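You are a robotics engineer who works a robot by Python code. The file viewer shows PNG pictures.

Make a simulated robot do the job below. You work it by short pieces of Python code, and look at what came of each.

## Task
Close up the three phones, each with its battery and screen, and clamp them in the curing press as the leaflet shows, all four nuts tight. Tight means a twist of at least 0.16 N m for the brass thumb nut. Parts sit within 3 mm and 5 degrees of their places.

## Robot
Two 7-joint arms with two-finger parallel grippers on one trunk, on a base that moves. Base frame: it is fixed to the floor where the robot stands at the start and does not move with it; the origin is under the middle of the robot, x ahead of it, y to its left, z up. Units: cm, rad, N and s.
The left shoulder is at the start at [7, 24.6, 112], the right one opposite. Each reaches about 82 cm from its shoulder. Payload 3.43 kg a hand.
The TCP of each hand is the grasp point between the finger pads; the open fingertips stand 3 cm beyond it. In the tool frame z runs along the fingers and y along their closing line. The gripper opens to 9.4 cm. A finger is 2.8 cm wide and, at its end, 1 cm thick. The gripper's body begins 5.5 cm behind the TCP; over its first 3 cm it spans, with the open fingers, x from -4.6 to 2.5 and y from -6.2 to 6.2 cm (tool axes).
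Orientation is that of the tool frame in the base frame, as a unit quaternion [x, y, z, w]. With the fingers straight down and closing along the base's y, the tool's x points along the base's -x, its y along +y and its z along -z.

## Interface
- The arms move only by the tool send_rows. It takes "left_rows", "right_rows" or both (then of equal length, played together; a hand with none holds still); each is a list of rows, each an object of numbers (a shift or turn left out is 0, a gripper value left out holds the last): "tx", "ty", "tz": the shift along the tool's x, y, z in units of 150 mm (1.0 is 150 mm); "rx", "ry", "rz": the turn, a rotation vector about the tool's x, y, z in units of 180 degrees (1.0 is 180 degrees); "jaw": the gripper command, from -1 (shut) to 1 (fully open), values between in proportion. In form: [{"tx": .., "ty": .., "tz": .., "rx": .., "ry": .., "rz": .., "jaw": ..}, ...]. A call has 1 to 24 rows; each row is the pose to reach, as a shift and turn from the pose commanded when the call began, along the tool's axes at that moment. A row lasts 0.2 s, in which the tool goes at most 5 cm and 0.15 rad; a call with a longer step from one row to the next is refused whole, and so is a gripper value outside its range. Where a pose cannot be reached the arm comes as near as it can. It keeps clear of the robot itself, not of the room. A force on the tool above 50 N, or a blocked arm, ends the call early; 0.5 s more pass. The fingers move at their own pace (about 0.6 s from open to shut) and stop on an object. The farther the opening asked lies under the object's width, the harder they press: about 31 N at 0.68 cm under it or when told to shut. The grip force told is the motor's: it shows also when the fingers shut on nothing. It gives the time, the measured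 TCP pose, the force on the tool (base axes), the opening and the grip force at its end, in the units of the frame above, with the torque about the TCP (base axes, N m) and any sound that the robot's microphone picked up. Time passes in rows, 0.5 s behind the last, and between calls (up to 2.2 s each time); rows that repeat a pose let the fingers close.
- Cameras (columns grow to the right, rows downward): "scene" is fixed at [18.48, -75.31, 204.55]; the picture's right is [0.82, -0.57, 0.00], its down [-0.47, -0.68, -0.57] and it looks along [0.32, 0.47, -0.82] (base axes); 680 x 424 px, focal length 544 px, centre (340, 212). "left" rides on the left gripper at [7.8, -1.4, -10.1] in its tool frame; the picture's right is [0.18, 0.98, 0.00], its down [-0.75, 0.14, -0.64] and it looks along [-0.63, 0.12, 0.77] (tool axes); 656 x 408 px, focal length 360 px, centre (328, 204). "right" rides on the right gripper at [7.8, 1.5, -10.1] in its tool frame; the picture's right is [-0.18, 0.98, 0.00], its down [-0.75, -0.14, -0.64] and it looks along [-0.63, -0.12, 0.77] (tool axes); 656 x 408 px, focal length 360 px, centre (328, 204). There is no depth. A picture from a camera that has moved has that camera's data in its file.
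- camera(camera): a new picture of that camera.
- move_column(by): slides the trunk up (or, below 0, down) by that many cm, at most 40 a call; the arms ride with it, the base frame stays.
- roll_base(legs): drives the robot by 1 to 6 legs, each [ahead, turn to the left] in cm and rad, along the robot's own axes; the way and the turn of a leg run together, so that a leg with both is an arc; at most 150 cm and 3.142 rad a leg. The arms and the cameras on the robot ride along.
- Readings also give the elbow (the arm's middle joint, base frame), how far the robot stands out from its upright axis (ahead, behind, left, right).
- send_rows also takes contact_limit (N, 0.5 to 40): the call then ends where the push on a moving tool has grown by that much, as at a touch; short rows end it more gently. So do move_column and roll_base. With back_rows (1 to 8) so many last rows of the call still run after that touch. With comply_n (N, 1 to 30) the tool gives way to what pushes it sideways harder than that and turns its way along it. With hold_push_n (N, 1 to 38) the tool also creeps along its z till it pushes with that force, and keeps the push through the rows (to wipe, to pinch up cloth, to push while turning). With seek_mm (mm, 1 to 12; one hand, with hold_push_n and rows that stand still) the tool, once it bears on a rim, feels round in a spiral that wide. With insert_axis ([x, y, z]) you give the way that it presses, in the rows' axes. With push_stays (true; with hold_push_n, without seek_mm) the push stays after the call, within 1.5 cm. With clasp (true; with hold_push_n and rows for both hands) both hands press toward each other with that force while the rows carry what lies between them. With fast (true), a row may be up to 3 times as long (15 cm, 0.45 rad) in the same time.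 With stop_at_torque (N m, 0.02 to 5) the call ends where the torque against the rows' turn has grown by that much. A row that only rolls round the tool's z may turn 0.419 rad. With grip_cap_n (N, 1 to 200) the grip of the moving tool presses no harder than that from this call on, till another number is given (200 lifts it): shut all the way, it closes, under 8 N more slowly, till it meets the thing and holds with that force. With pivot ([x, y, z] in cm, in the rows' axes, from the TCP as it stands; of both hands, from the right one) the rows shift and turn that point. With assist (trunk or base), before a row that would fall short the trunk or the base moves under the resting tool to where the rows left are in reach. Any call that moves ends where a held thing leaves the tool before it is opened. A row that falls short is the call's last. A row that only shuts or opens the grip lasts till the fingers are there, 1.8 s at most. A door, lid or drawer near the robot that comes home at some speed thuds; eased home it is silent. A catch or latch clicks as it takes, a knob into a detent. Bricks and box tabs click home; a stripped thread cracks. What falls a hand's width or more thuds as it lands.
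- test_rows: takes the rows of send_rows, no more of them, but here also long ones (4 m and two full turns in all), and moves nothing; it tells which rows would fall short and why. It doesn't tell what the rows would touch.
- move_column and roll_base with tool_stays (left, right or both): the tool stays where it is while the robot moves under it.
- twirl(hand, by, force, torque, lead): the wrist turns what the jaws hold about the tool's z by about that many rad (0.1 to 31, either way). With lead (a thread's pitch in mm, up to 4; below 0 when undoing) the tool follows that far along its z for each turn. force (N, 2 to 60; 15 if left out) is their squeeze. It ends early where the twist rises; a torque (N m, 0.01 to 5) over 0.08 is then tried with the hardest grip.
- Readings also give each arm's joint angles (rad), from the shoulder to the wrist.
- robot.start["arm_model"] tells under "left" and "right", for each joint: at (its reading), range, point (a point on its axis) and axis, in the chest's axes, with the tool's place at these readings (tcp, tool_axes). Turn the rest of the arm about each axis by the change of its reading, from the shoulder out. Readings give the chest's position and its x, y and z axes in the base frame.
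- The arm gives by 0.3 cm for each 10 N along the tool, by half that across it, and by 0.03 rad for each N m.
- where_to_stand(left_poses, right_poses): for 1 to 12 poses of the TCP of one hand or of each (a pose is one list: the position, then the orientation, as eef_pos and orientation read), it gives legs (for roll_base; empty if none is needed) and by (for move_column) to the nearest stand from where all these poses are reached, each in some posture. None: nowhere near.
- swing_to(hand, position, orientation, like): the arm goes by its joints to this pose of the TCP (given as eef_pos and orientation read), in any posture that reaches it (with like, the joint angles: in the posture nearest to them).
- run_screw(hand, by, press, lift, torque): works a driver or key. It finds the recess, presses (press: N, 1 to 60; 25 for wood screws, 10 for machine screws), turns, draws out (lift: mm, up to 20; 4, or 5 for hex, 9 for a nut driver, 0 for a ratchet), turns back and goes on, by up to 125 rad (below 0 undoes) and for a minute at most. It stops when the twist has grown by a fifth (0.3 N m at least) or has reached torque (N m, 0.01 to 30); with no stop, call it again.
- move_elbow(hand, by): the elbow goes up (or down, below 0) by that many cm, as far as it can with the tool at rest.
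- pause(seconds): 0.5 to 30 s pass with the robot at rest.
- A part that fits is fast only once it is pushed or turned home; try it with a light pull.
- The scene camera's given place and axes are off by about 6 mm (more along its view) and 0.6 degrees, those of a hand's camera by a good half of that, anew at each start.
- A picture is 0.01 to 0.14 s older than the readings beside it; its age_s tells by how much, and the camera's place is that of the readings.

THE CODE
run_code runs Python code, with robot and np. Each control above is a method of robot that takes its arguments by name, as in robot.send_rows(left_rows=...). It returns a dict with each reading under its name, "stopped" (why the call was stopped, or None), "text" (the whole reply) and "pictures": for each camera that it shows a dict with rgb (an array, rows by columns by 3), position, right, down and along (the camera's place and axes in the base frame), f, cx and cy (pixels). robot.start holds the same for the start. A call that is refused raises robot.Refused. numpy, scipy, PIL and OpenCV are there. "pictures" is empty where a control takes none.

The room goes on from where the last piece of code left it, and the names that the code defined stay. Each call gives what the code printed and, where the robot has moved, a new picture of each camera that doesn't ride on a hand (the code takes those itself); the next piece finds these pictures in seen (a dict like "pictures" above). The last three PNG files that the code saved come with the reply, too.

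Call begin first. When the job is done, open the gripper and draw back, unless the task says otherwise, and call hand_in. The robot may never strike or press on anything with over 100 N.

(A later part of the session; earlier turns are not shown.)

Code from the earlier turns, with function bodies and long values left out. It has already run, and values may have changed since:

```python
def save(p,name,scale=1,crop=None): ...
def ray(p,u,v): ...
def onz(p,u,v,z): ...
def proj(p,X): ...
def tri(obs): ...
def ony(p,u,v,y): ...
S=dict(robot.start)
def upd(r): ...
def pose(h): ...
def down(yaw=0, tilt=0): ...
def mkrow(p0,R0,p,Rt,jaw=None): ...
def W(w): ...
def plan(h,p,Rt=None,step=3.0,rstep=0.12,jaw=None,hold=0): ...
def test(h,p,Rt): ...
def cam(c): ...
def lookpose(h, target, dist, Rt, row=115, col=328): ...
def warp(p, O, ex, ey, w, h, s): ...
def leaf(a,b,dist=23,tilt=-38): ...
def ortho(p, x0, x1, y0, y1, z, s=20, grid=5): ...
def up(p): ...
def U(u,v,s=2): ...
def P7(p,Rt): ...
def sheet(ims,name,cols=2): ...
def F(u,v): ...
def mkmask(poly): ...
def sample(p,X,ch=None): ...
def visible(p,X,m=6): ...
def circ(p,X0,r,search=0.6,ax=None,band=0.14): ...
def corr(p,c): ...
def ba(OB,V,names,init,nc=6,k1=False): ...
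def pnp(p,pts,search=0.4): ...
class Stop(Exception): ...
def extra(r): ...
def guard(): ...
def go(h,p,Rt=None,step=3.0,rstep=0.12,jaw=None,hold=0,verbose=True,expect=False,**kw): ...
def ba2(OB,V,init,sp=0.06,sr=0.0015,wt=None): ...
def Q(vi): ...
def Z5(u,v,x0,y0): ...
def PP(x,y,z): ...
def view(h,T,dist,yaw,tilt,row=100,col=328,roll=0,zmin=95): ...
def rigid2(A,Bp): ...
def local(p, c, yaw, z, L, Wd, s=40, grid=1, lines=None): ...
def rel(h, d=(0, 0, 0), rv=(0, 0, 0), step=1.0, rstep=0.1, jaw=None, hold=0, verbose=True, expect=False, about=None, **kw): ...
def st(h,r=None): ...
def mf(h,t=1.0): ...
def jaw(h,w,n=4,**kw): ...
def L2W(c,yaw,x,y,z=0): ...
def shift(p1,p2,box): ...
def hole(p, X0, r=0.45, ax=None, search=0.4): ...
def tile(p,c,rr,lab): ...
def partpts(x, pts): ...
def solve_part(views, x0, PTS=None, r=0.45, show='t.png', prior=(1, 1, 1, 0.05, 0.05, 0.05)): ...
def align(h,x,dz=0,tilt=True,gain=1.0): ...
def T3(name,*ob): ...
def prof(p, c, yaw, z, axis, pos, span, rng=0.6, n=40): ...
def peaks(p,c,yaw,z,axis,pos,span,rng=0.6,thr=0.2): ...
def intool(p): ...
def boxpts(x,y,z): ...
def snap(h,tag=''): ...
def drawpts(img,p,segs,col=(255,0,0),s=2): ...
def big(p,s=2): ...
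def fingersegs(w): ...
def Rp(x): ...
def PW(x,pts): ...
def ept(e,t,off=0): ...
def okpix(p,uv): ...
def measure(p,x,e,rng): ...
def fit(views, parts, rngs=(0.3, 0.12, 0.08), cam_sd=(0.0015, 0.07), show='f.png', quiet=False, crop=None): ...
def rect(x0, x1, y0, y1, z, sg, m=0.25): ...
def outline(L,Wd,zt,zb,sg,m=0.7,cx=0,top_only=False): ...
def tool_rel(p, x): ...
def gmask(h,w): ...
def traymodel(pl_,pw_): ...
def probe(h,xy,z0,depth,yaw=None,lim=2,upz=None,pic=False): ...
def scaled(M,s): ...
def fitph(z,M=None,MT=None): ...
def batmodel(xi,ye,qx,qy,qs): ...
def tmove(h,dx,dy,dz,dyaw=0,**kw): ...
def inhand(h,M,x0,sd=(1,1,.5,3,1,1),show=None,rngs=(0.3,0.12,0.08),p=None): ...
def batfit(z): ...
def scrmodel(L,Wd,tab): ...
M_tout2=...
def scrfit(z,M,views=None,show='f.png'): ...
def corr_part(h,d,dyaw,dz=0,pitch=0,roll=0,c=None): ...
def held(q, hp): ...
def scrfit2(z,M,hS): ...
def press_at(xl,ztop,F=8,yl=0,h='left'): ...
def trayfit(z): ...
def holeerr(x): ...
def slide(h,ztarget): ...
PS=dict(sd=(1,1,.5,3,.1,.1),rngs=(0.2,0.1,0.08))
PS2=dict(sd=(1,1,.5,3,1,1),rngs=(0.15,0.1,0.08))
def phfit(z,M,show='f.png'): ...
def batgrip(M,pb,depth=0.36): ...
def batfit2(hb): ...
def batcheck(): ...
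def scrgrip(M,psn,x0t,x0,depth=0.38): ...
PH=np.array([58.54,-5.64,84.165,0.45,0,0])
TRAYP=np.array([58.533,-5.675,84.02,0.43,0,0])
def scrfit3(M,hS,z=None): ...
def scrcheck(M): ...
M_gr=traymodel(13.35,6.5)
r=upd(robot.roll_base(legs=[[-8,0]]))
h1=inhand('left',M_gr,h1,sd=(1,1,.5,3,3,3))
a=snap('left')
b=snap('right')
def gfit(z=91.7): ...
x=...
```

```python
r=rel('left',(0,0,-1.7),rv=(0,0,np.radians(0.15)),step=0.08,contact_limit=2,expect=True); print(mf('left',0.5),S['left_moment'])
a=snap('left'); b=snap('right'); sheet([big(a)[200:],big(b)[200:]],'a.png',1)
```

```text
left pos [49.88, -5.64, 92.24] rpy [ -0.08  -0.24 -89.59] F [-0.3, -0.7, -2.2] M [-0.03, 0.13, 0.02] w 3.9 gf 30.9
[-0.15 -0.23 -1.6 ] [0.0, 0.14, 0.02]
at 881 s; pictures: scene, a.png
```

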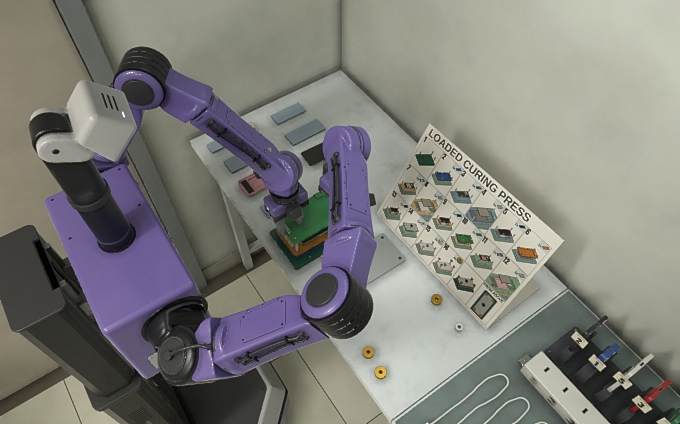

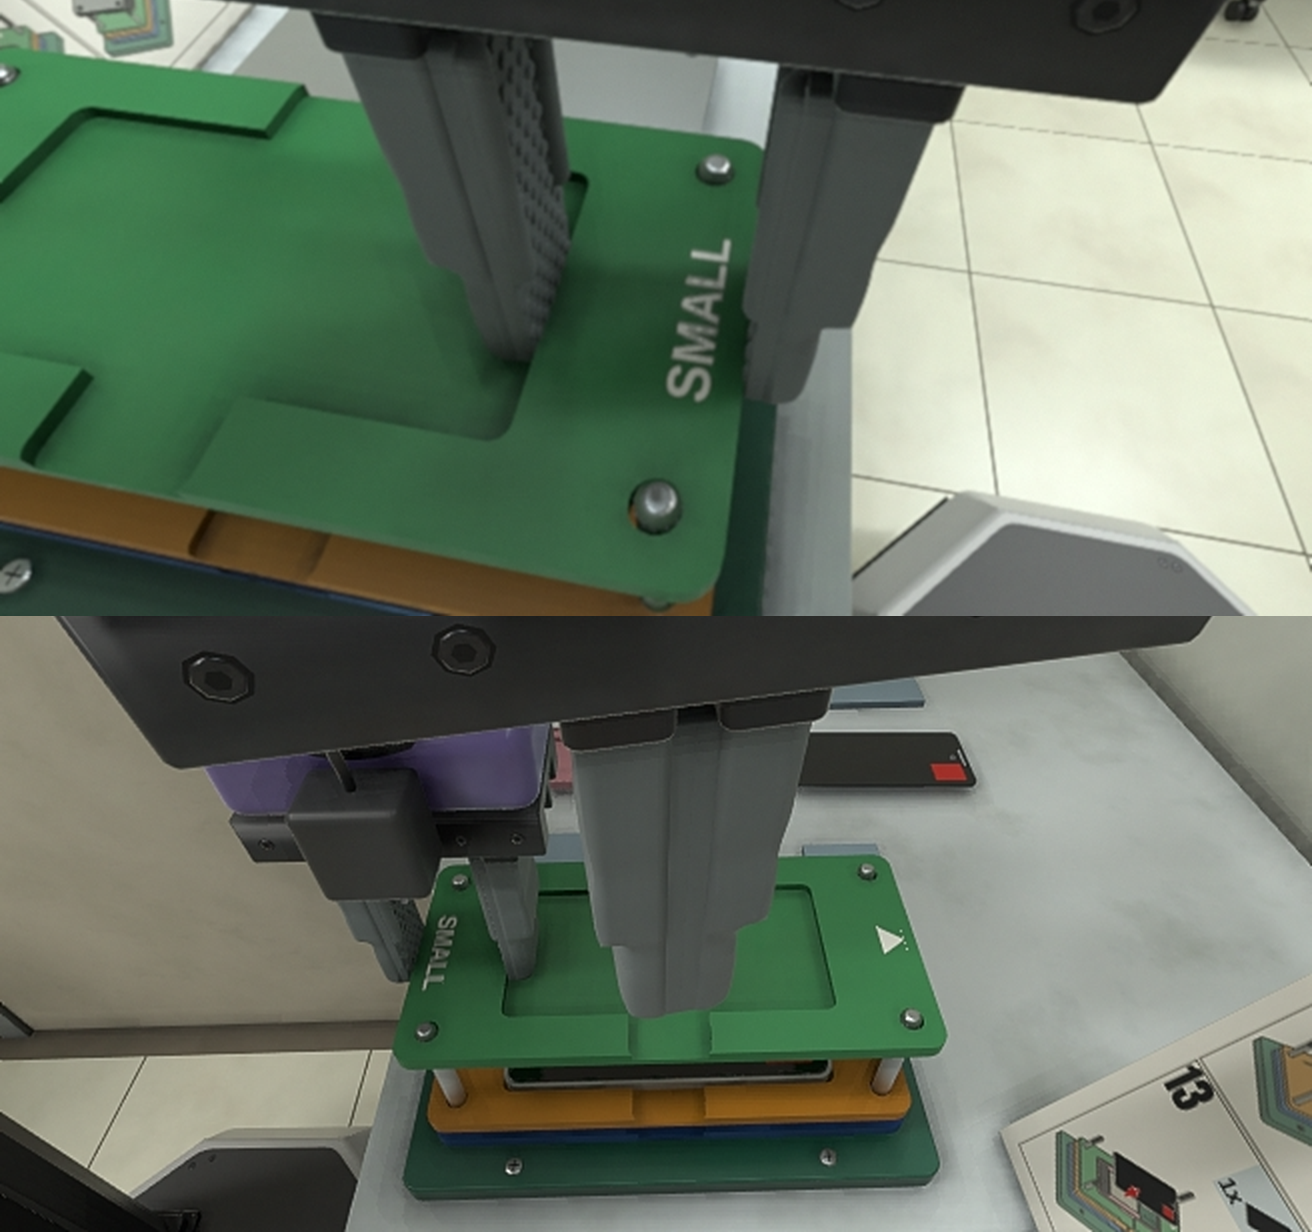

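```python
slide('left',87.85)
a=snap('left'); b=snap('right'); sheet([big(a)[200:],big(b)[200:]],'a.png',1)
```

```text
left pos [50.05, -5.45, 89.92] rpy [ -0.08  -0.24 -89.59] F [0.4, -0.9, -1.6] M [-0.01, 0.13, -0.03] w 3.9 gf 30.1
[-0.49 -0.82 -1.67] [-0.02, 0.13, 0.01]
left pos [49.92, -5.65, 88.28] rpy [  0.     0.32 -89.68] F [0.1, -0.2, -1.2] M [0.0, 0.09, 0.08] w 3.9 gf 31.3
[-0.19 -0.1  -1.74] [0.01, 0.13, 0.02]
['stopped in row 14 (left hand): the force on the tool changed by as much as was asked; the commanded pose now l']
left pos [49.9, -5.54, 87.92] rpy [  0.     0.32 -89.68] F [0.4, -0.2, -1.6] M [0.03, 0.16, 0.0] w 3.9 gf 30.6
[-0.1   0.26 -1.14] [-0.01, 0.13, 0.04]
at 891 s; pictures: scene, a.png
```

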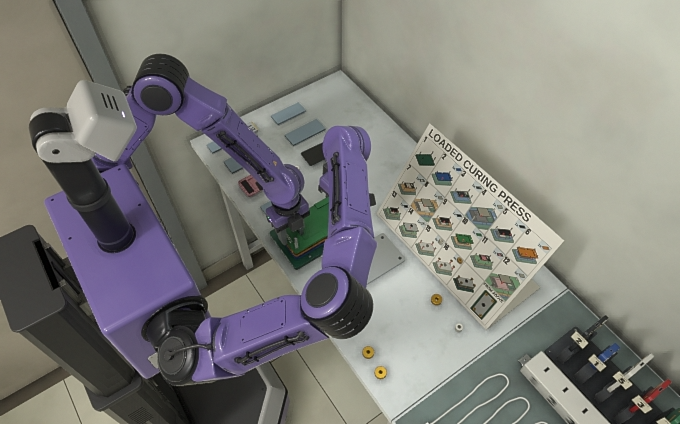

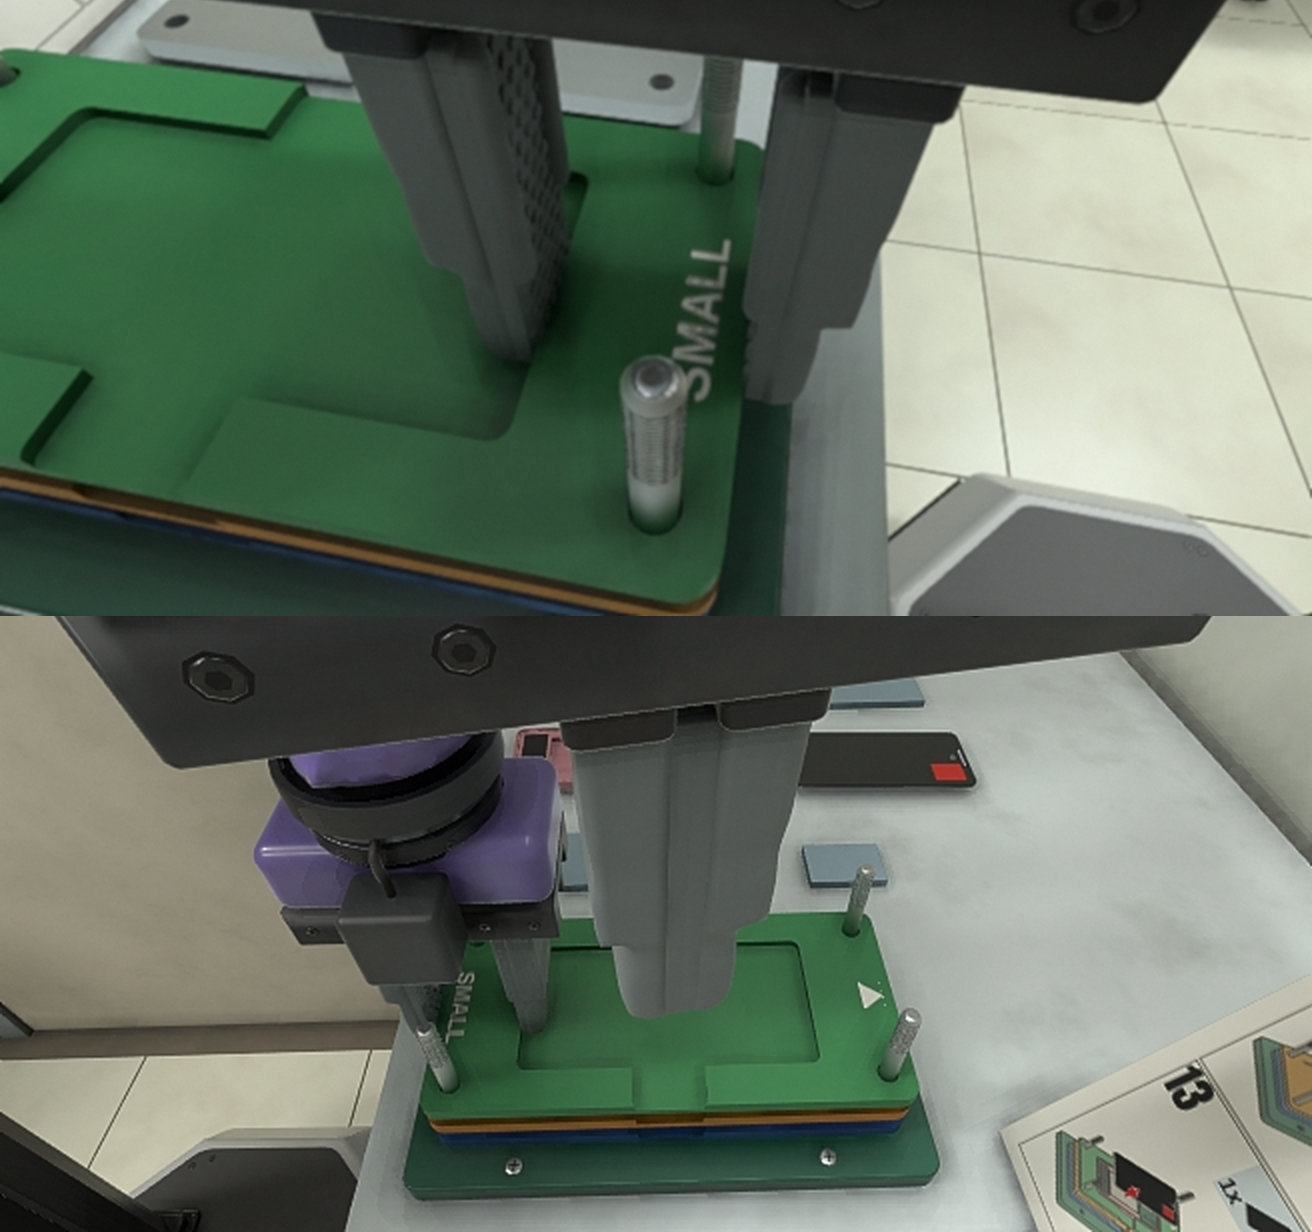

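```python
r=rel('left',(0,0,-0.3),step=0.03,contact_limit=3,expect=True); print(mf('left',0.5),S['left_moment'])
jaw('left',5.2,n=5)
rel('left',(0,0,1.5),step=0.3,contact_limit=3); rel('left',(0,0,7.5),step=1.5)
go('right',[58.5,-20,101.5],down(100,-8),jaw=1,step=2,hold=2)
go('left',[58.5,-5.6,98],down(0),step=2,jaw=1,hold=3)
a=snap('left'); b=snap('right')
F_=fit([(b,['sNR','sFR','hNL','hFL'],['tr']),(a,['sFL','sFR','hFL','hFR'],['tr'])],{'tr':(M_gr,[58.56,-5.69,85.42,0.35,0,0],[.3,.3,.3,.5,1,1])},rngs=(0.25,0.12,0.08))
```

```text
['stopped in row 7 (left hand): the force on the tool changed by as much as was asked; the commanded pose now li']
left pos [49.95, -5.5, 87.91] rpy [  0.     0.32 -89.68] F [0.3, 1.1, -1.4] M [0.02, 0.14, 0.01] w 3.9 gf 31.1
[ 0.23 -0.17 -1.26] [0.04, 0.13, -0.02]
left pos [49.92, -5.68, 87.79] rpy [  0.     0.32 -89.68] F [0.0, -0.9, 0.1] M [0.03, -0.04, 0.02] w 5.19 gf 0.1
left pos [49.88, -5.45, 89.24] rpy [  0.     0.32 -89.68] F [-0.5, -0.7, -0.2] M [-0.02, 0.02, 0.0] w 5.19 gf 0.1
left pos [49.9, -5.59, 96.76] rpy [  0.16   0.32 -89.68] F [0.2, -0.5, -0.1] M [-0.01, 0.0, 0.0] w 5.19 gf 0.0
right pos [58.59, -19.88, 101.51] rpy [-0.03 -7.81 99.92] F [-0.4, 0.3, -0.8] M [0.0, 0.0, 0.0] w 9.38 gf 0.1
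left pos [58.64, -5.56, 98.14] rpy [0. 0. 0.] F [-0.1, -0.6, 0.0] M [0.04, 0.01, 0.01] w 9.35 gf 0.0
tr [58.603 -5.696 85.397  0.109  0.027 -0.045] sd [0.02 0.02 0.03 0.13 0.23 0.2 ] n [34, 29] rms 0.15
circles [('sNR', 0.07), ('sFR', 0.11), ('hNL', 0.04), ('hFL', 0.03), ('sFL', 0.53), ('sFR', 0.22), ('hFR', 0.07)] cam [[0.06, 0.09, -0.03], [-0.17, -0.03, 0.08]]
at 903 s; pictures: scene, f.png
```

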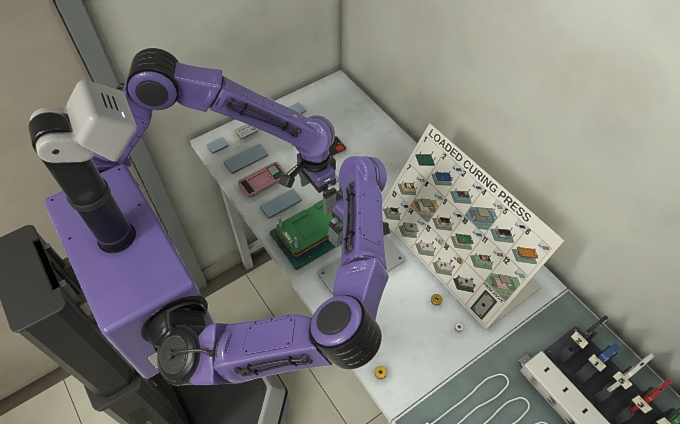

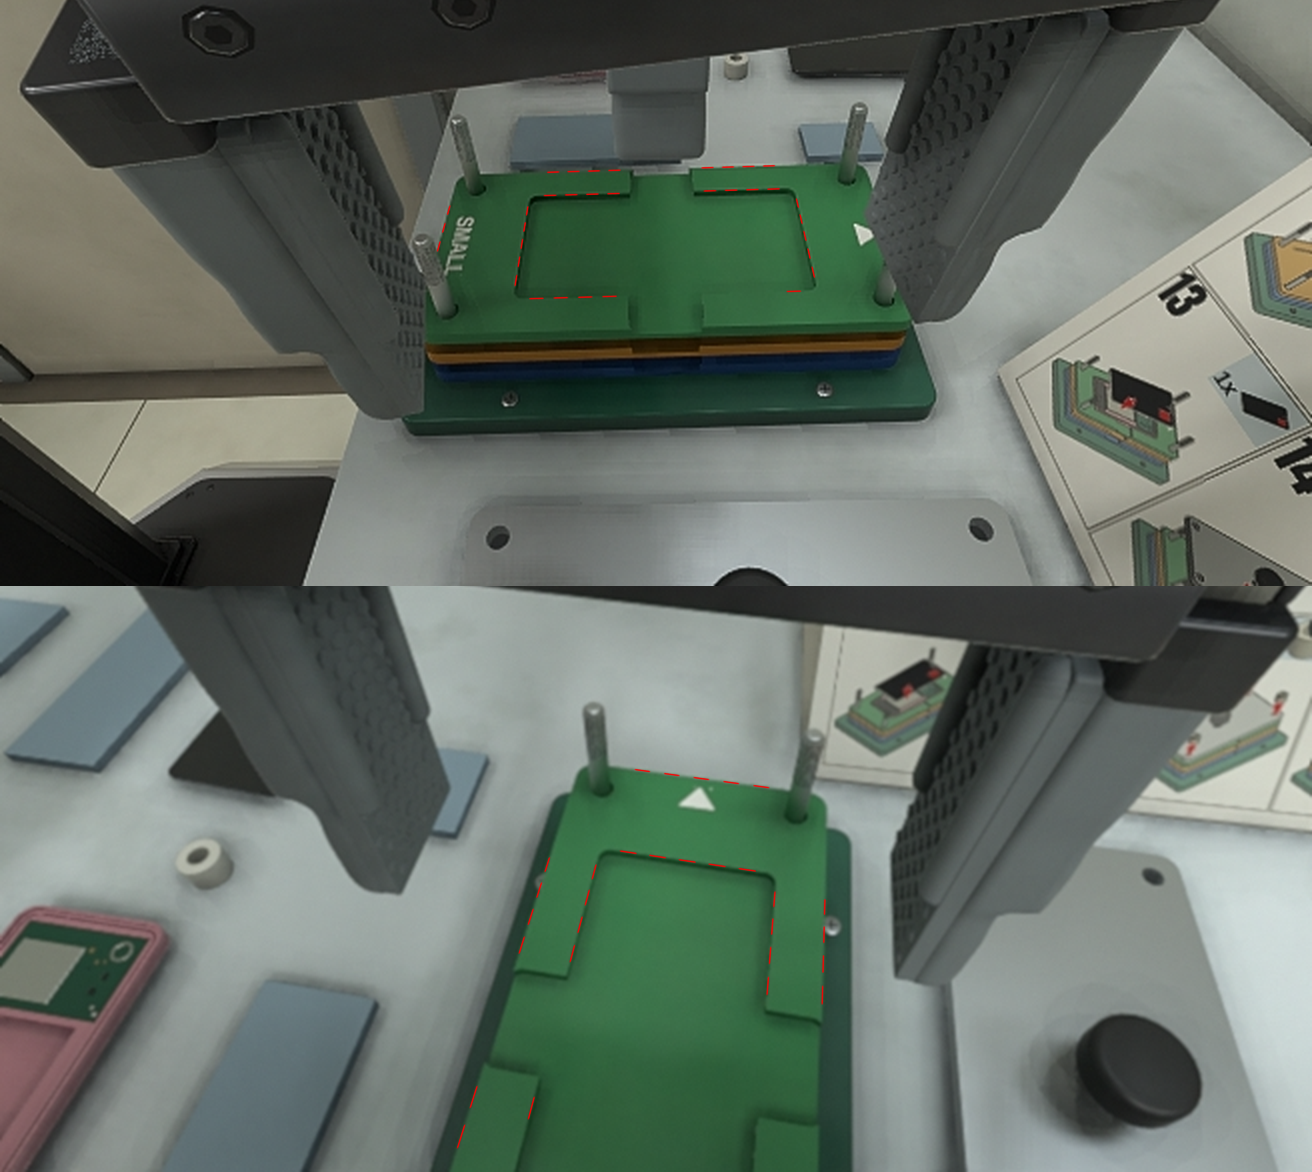

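```python
TRAYP2=TRAYP.copy(); PH2=PH.copy()
TRAYP=np.array([58.603,-5.696,85.41,0.11,0,0])
go('left',[56,8,99],down(0),step=2.5)
p1=view('left',[54.9,18.2,81.3],25,0,12,row=100,zmin=90); st('left'); print(S['left_elbow'])
go('left',[55,18.2,92],down(0),step=2,hold=3); p2=snap('left'); print(S['left_elbow'])
sheet([local(p1,[54.9,18.2],0,81.33,16,9,70),local(p2,[54.9,18.2],0,81.33,16,9,70)],'a.png',1); save(big(p2),'b.png')
```

```text
left pos [55.76, 7.81, 99.04] rpy [-0.11 -0.11 -0.11] F [1.3, 0.8, 0.0] M [0.05, 0.01, 0.03] w 9.35 gf 0.2
left pos [55.61, 17.83, 94.13] rpy [-0.09 12.06  0.22] F [-0.4, -0.5, -0.4] M [0.01, 0.03, -0.02] w 9.35 gf 0.0
[34.07, 23.38, 133.47]
left pos [54.9, 18.3, 92.05] rpy [-0.    0.23 -0.11] F [0.8, -0.7, 0.2] M [-0.01, -0.01, -0.02] w 9.35 gf 0.1
[32.09, 23.52, 135.25]
at 907 s; pictures: scene, a.png, b.png
```

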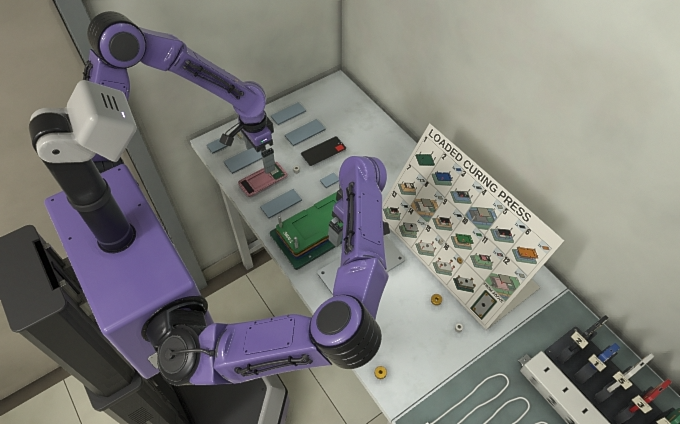

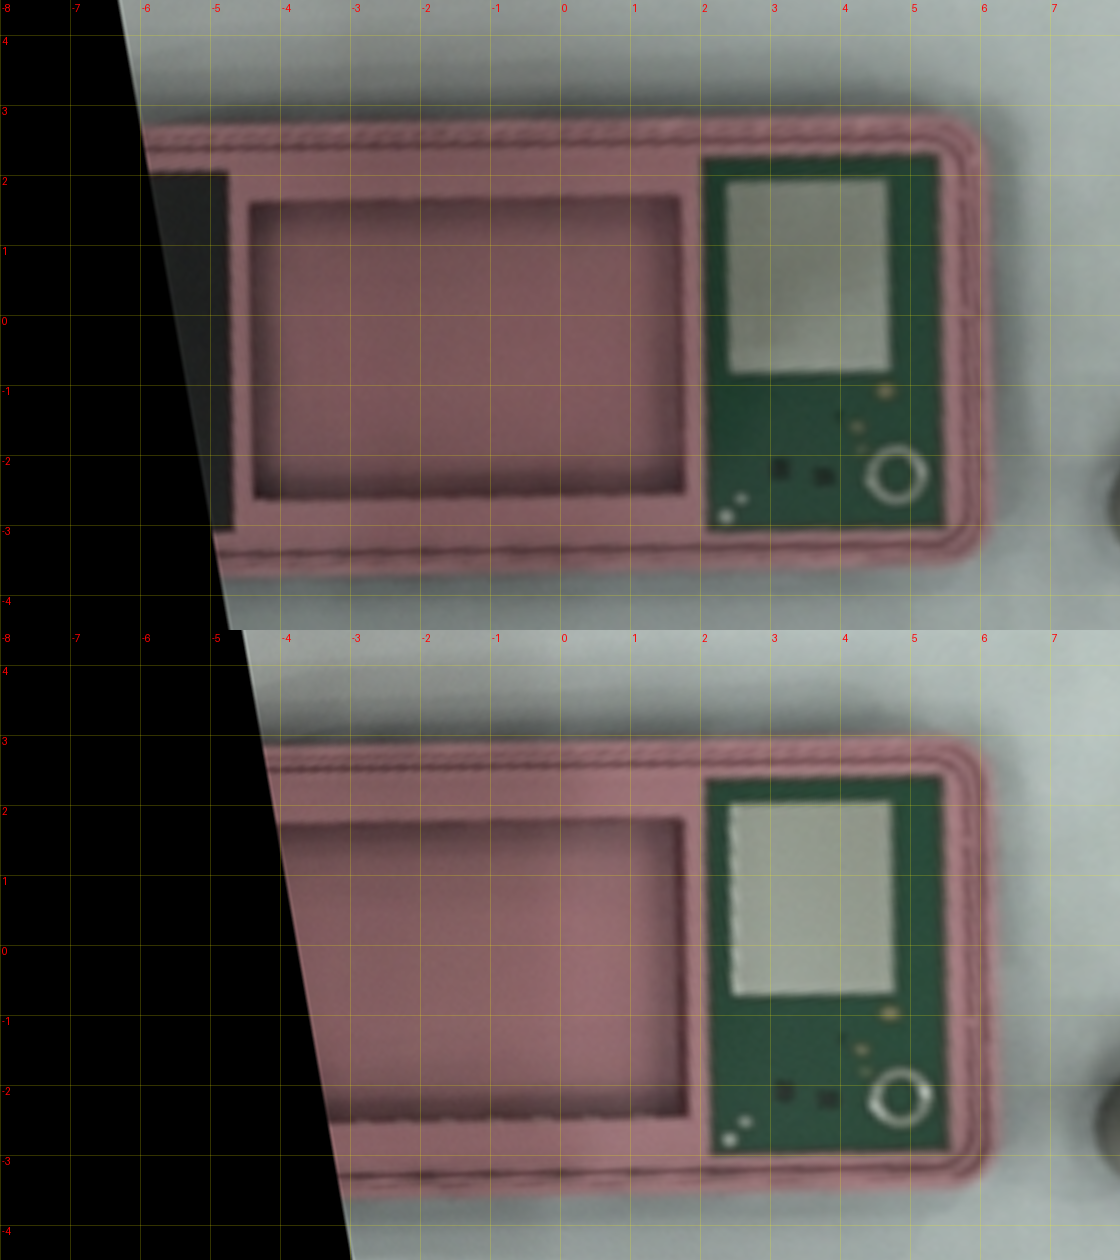

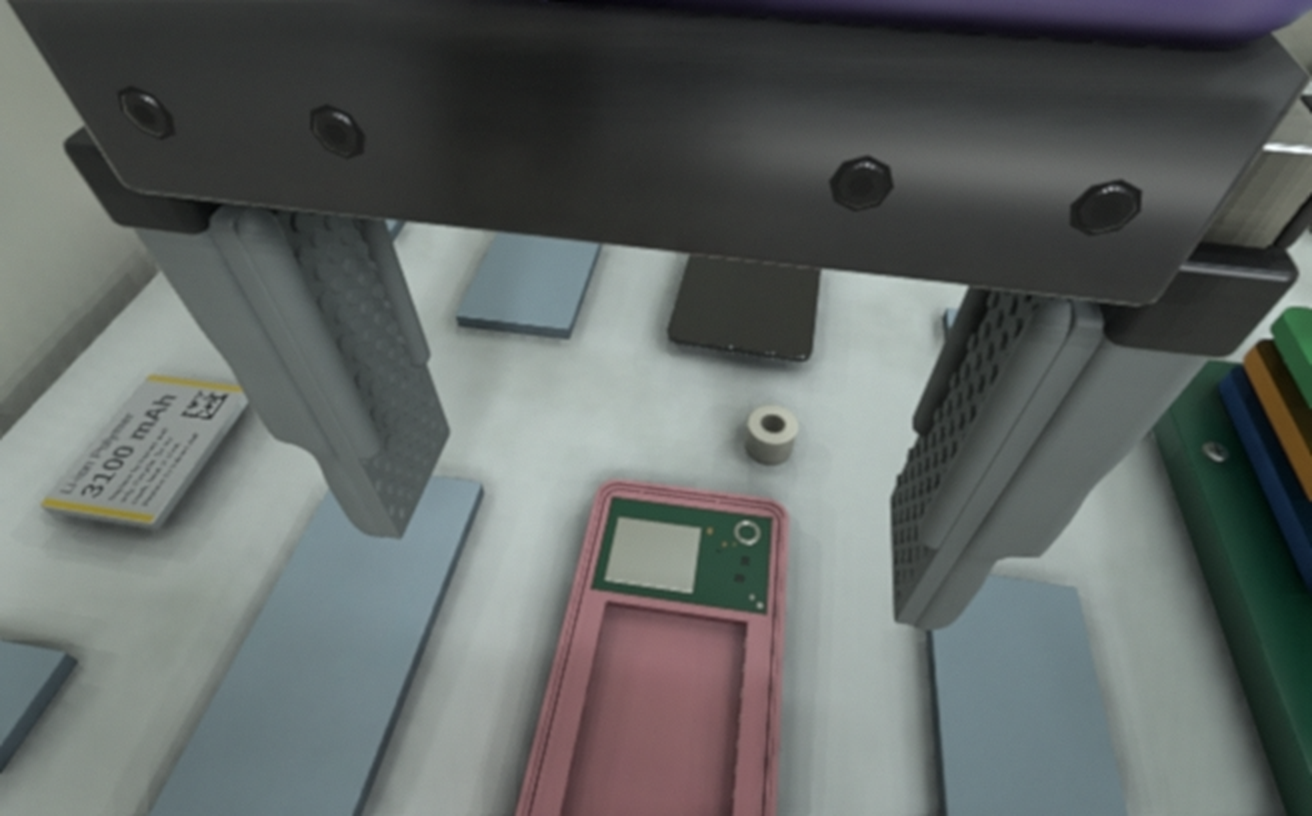

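```python
p3=view('left',[53.5,17.8,81.3],24,0,16,row=135,zmin=89); st('left'); print(S['left_elbow'])
c=[54.35,17.82]; yw=0.95
save(local(p3,c,yw,81.33,16,9,70),'a.png')
for p in (p3,p1):
    for ax,pos,span in(('x',6.35,(-2.2,2.2)),('x',2.5,(-1.8,1.8)),('x',2.9,(0,1.8)),('x',5.25,(0,1.8)),('x',-4.0,(-1.8,1.8)),('x',-6.3,(-2.2,2.2)),('y',2.9,(2.9,5.6)),('y',-2.9,(2.9,5.6)),('y',2.3,(3.2,5)),('y',-0.45,(3.2,5)),('y',2.1,(-3.5,2)),('y',-2.1,(-3.5,2)),('y',3.0,(-3.5,2)),('y',-3.0,(-3.5,2))):
        print(ax,pos,peaks(p,c,yw,81.33,ax,pos,span,0.55))
    print()
```

```text
left pos [53.05, 16.98, 92.7] rpy [ 0.35 15.98  0.05] F [-0.3, -1.0, -0.2] M [-0.01, -0.02, 0.02] w 9.35 gf 0.0
[33.94, 22.71, 133.86]
x 6.35 [(5.96, -1.0), (6.19, 6.8), (6.44, -3.0), (6.56, 1.3), (6.65, -0.9), (6.77, 2.8)]
x 2.5 [(2.03, -1.0), (2.32, -2.3), (2.48, 6.3), (2.76, -7.1), (3.03, 2.1)]
x 2.9 [(2.48, 6.4), (2.76, -7.1), (3.11, 8.1)]
x 5.25 [(5.42, -7.8)]
x -4.0 [(-4.02, 8.9), (-3.75, -6.4), (-3.6, 1.0), (-3.48, 1.2)]
x -6.3 [(-6.68, -2.3), (-6.47, 5.3), (-6.33, -1.5), (-6.2, -4.9), (-6.11, 5.8), (-5.84, -9.6)]
y 2.9 [(2.37, -1.3), (2.63, 7.5), (2.8, -3.8), (2.9, 2.7), (3.05, 1.0), (3.18, -2.1), (3.31, 1.0), (3.42, 0.7)]
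y -2.9 [(-3.3, -1.3), (-3.04, -3.5), (-2.93, 4.6), (-2.77, -7.1), (-2.38, 1.1)]
y 2.3 [(2.26, -8.2), (2.63, 7.6), (2.79, -3.9)]
y -0.45 [(-0.48, 9.1)]
y 2.1 [(1.6, -0.9), (1.74, -1.0), (1.94, -0.8), (2.09, 4.9)]
y -2.1 [(-2.23, -5.9), (-2.07, 0.9), (-1.87, 1.6)]
y 3.0 [(2.63, 0.3), (2.79, -4.0), (2.9, 3.0), (3.05, 1.4), (3.19, -3.0), (3.32, 1.0), (3.51, 1.6)]
y -3.0 [(-3.44, -1.1), (-3.29, 2.0), (-3.04, -3.7), (-2.93, 4.4), (-2.75, 0.3), (-2.65, 0.3), (-2.61, 0.3)]

x 6.35 [(6.02, 7.1), (6.27, -3.4), (6.38, 1.7), (6.56, 2.7), (6.71, -2.1)]
x 2.5 [(1.98, -0.7), (2.18, -1.5), (2.32, 6.2), (2.6, -7.8), (2.96, 4.7)]
x 2.9 [(2.37, 3.2), (2.6, -7.9), (2.96, 7.2)]
x 5.25 [(5.24, -7.7)]
x -4.0 [(-4.15, 11.2), (-3.89, -7.5), (-3.75, 1.1), (-3.62, 1.7)]
x -6.3 []
y 2.9 [(2.61, 8.0), (2.77, -4.1), (2.89, 3.2), (3.0, 1.2), (3.15, -3.9), (3.3, 1.3), (3.42, 1.2)]
y -2.9 [(-3.3, -1.4), (-3.04, -3.9), (-2.93, 4.8), (-2.77, -7.5), (-2.38, 1.5)]
y 2.3 [(2.24, -7.5), (2.61, 8.0), (2.77, -4.1)]
y -0.45 [(-0.49, 9.4), (-0.31, -0.6), (-0.13, -0.6)]
y 2.1 [(1.63, -0.9), (1.76, -1.0), (1.93, -0.7), (2.08, 5.0)]
y -2.1 [(-2.22, -6.3), (-2.05, 1.1), (-1.87, 1.8), (-1.68, 0.9)]
y 3.0 [(2.78, -4.2), (2.89, 3.3), (3.03, 1.3), (3.17, -4.4), (3.31, 1.1), (3.48, 2.2)]
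y -3.0 [(-3.41, -1.2), (-3.29, 1.9), (-3.15, -1.5), (-3.03, -3.9), (-2.92, 4.7)]
at 909 s; pictures: scene, a.png
```

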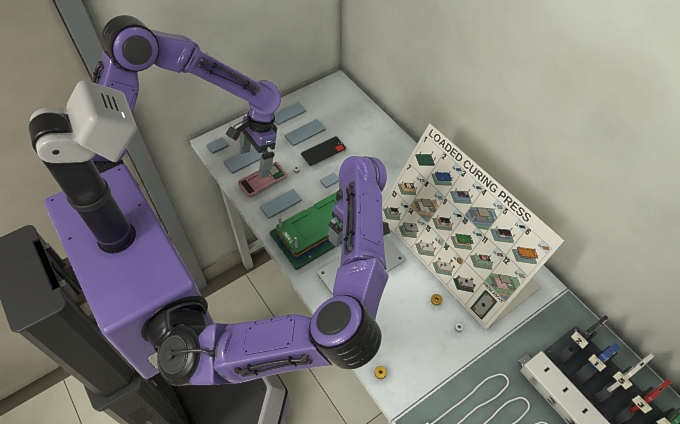

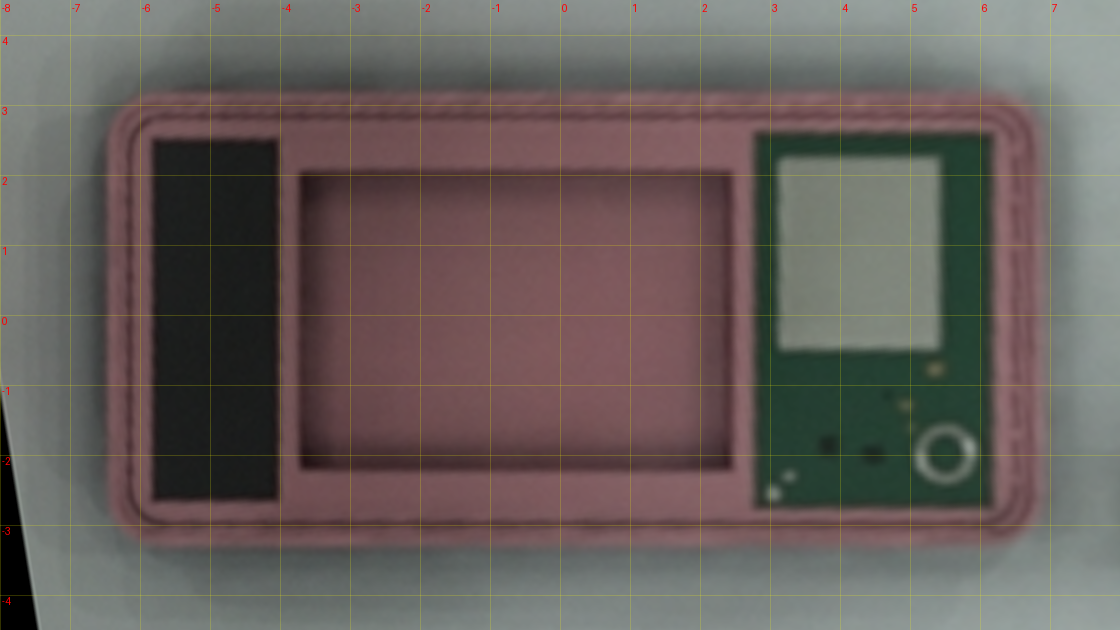

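```python
M_pink=scaled(rect(2.585,6.015,-2.70,2.70,0,-1)+rect(2.935,5.245,-0.41,2.33,0,1)+[('x',-4.195,-2.3,2.3,0,1),('x',-6.015,-2.3,2.3,0,-1),('y',2.16,-3.55,1.95,0,1),('y',-2.16,-3.55,1.95,0,-1),('x',2.305,-1.8,1.8,0,1),('x',-3.925,-1.8,1.8,0,-1)],0.997)
F_=fit([(p1,[],['ph']),(p2,[],['ph']),(p3,[],['ph'])],{'ph':(M_pink,[54.42,17.8,81.33,0.95,0,0],[.5,.5,.3,2,.3,.3])},show=None)
xp=F_['ph']
go('left',[53.6,17.8,88],down(1),jaw=W(0.6),hold=2,step=2)
z,pp=probe('left',PW(xp,[-0.8,0,0]),84.7,1.3,yaw=1.0,pic=True,upz=2.5)
ht=inhand('left',M_pink,[0.8,0,-2.45,0,0,0],p=pp,show='f.png',**PS)
jaw('left',7.8,n=5)
go('left',[xp[0],xp[1],86.0],down(1.0),hold=3,step=1)
hp=inhand('left',M_pink,[0,0,-4.65,0,0,0],**PS)
```

```text
ph [54.433 17.784 81.346  0.889 -0.003 -0.031] sd [0.05 0.05 0.05 0.09 0.26 0.22] n [40, 31, 44] rms 0.06
circles [] cam [[0.02, 0.06, -0.01], [-0.06, 0.01, 0.01], [0.04, -0.06, 0.01]]
left pos [53.65, 17.68, 88.09] rpy [-0.23 -0.11  1.15] F [-0.2, -0.3, 0.0] M [-0.04, -0.01, -0.04] w 0.54 gf 0.1
['stopped in row 17 (left hand): the force on the tool changed by as much as was asked; the commanded pose now l']
touch [53.5, 17.9, 83.73] [-0.02 -0.16  0.63]
in hand [ 0.744 -0.087 -2.376 -0.199  0.001  0.   ] n 11 rms 0.19
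left pos [53.67, 17.8, 86.27] rpy [0.12 0.34 0.69] F [-0.4, -0.5, 0.2] M [0.01, 0.0, 0.03] w 7.86 gf 0.1
left pos [54.3, 17.74, 86.02] rpy [ 0.11 -0.23  1.15] F [-0.7, -0.4, 0.2] M [-0.02, 0.0, -0.02] w 7.86 gf 0.0
in hand [ 0.058 -0.012 -4.614 -0.325 -0.003  0.032] n 40 rms 0.12
at 919 s; pictures: scene, f.png
```

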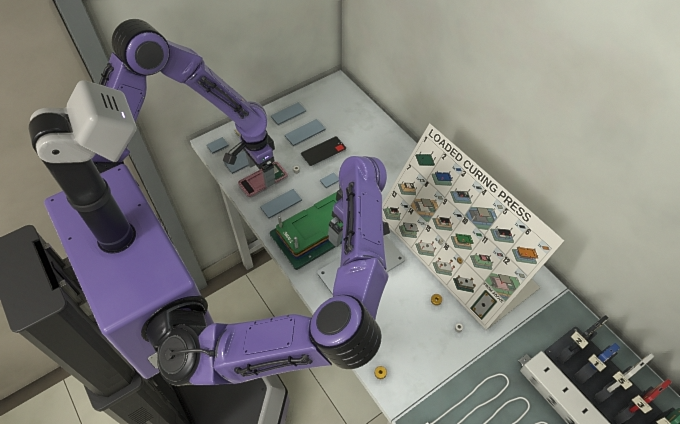

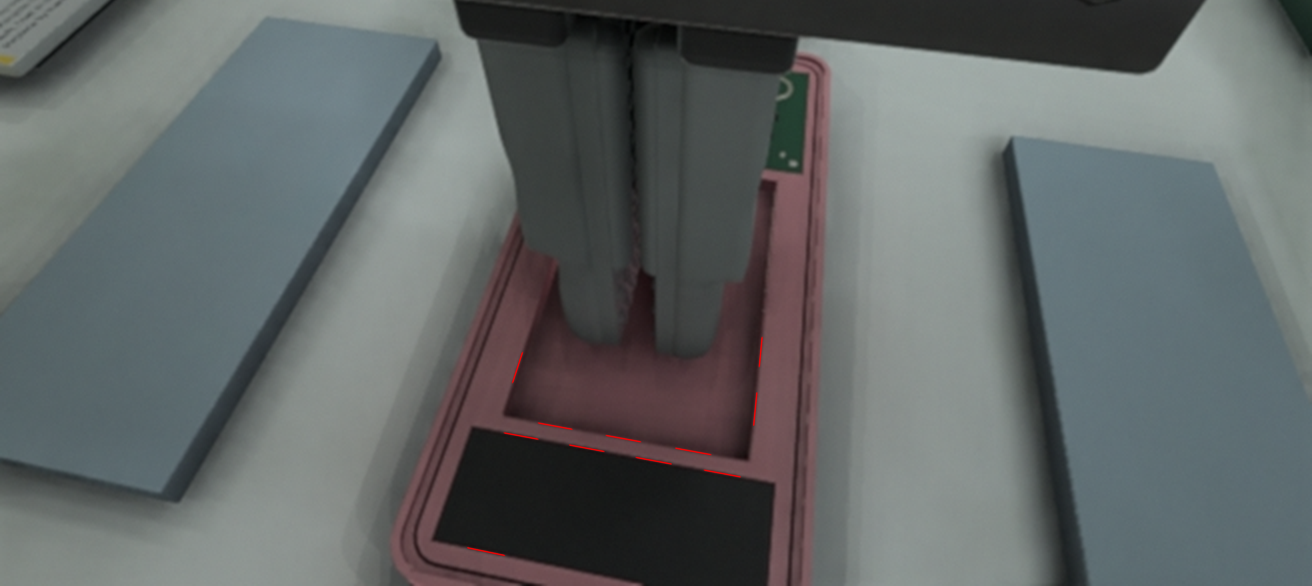

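```python
tmove('left',hp[0],hp[1]-0.05,0,hp[3]+0.2,hold=2,verbose=False)
tmove('left',0,0,hp[2]+2.46,step=0.25,contact_limit=3,hold=2)
hp=inhand('left',M_pink,[0,0,-2.46,0,0,0],**PS)
if abs(hp[2]+2.46)>0.05:
    tmove('left',0,hp[1]-0.05,hp[2]+2.46,hold=2); hp=inhand('left',M_pink,[0,0,-2.46,0,0,0],**PS)
assert -2.54<hp[2]<-2.38
jaw('left',0,n=9,grip_cap_n=22)
h0=inhand('left',M_pink,hp,**PS2)
rel('left',(0,0,0.6),step=0.15,hold=1); print(mf('left',2))
h1=inhand('left',M_pink,h0,show='f.png',**PS2)
```

```text
left pos [54.49, 17.91, 83.83] rpy [ 0.23 -0.23  1.15] F [-0.3, 0.5, -0.3] M [0.02, -0.01, 0.04] w 7.86 gf 0.0
in hand [ 0.016 -0.049 -2.53  -0.295  0.002  0.06 ] n 40 rms 0.16
left pos [54.39, 17.69, 83.82] rpy [ 0.11 -0.46  1.26] F [0.3, -0.2, 0.4] M [0.0, 0.02, 0.0] w 7.86 gf 0.1
in hand [-0.02   0.111 -2.408 -0.337  0.001  0.048] n 40 rms 0.16
left pos [54.42, 17.7, 83.83] rpy [-0.   -0.34  1.26] F [-0.1, -0.7, 0.5] M [-0.01, 0.02, 0.01] w 6.36 gf 18.5
in hand [-0.033  0.051 -2.368 -0.299 -0.137  0.221] n 40 rms 0.15
left pos [54.41, 17.73, 84.42] rpy [ 0.11 -0.35  1.37] F [0.7, -0.4, -1.3] M [0.02, 0.0, 0.01] w 6.36 gf 18.2
[-0.18  0.04 -0.69]
in hand [-0.034  0.051 -2.368 -0.294 -0.165  0.227] n 40 rms 0.16
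at 929 s; pictures: scene, f.png
```

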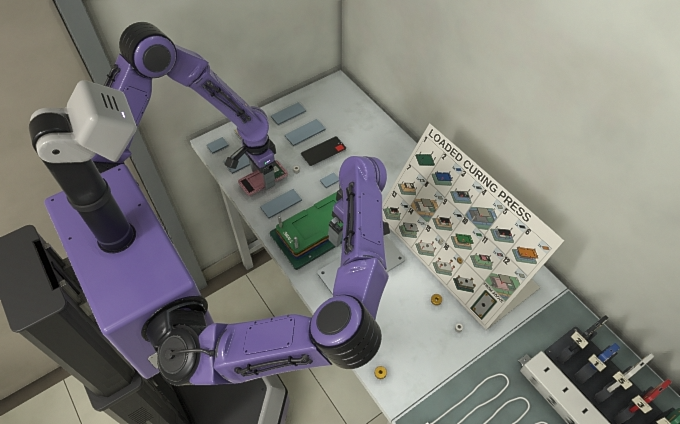

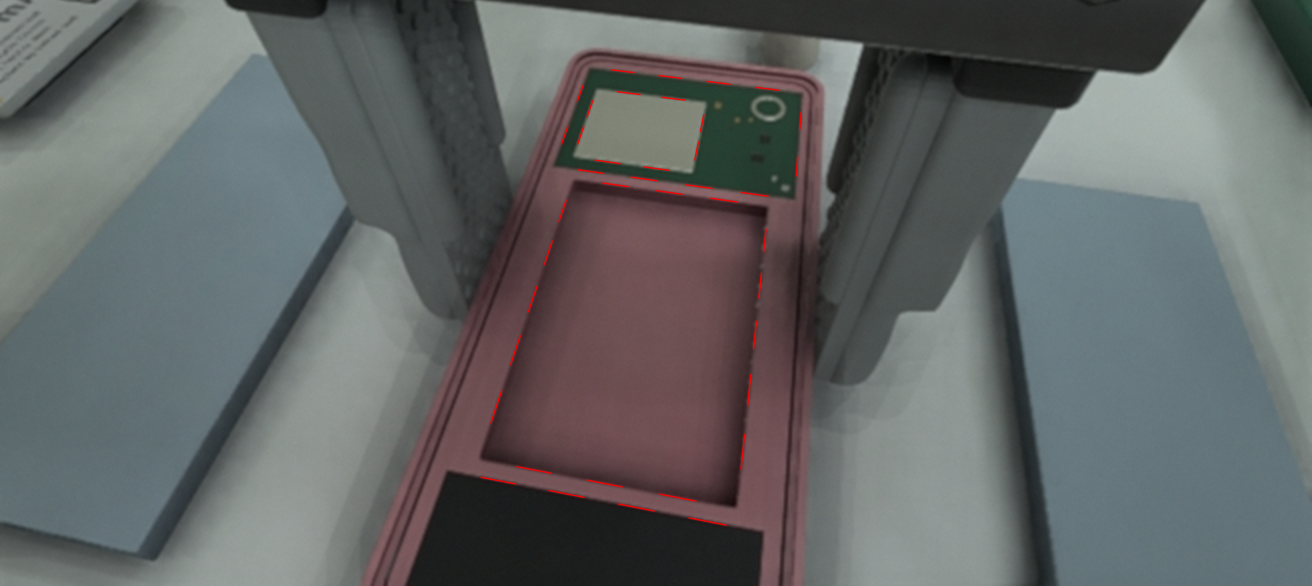

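```python
def phfit(z,M,show='f.png'):
    a=snap('left'); b=snap('right')
    F_=fit([(b,['sNR','sFR','hNL','hFL'],['ph','tr']),(a,[],['ph','tr'])],{'ph':(M,[TRAYP[0],TRAYP[1],z,TRAYP[3],0,0],[1,1,.4,3,.4,.4]),'tr':(M_tout2,TRAYP*[1,1,1,1,0,0],[.02,.02,.02,.08,.01,.01])},rngs=(0.25,0.12,0.08),show=show)
    d=Rp(F_['tr']).inv().apply(F_['ph'][:3]-F_['tr'][:3]); dy=F_['ph'][3]-F_['tr'][3]; print('phone off',d,'yaw',round(dy,2)); return d,dy,F_['ph']
go('left',[54.45,17.7,88],down(1.2),step=1,verbose=False)
go('left',[55,16,96],down(0.4),step=1.5,verbose=False)
go('left',[58.63,-5.75,96],down(0.4),step=1.5,hold=1)
h2=inhand('left',M_pink,h1,**PS2)
go('left',[58.63,-5.75,89.0],down(0.4),step=1.0,hold=3,contact_limit=3)
d,dy,xp=phfit(86.6,M_pink)
```

```text
left pos [58.63, -5.82, 96.06] rpy [0.   0.11 0.11] F [-0.4, 0.1, -0.9] M [-0.01, 0.03, -0.03] w 6.36 gf 18.8
in hand [-0.04   0.041 -2.349 -0.229 -0.105  0.39 ] n 40 rms 0.11
left pos [58.76, -5.66, 88.98] rpy [0.23 0.23 0.69] F [-0.5, -0.2, 0.2] M [-0.04, 0.0, 0.01] w 6.36 gf 18.7
ph [58.628 -5.799 86.689  0.402 -0.016  0.349] sd [0.01 0.02 0.03 0.11 0.23 0.16] n [37, 40] rms 0.15
tr [58.604 -5.698 85.409  0.088 -0.     0.   ] sd [0.02 0.02 0.02 0.07 0.01 0.01] n [12, 5] rms 0.16
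circles [('sNR', 0.3), ('sFR', 0.02), ('hNL', 0.03), ('hFL', 0.05)] cam [[0.05, 0.09, -0.04], [-0.01, -0.01, 0.02]]
phone off [ 0.024 -0.102  1.28 ] yaw 0.31
at 939 s; pictures: scene, f.png
```

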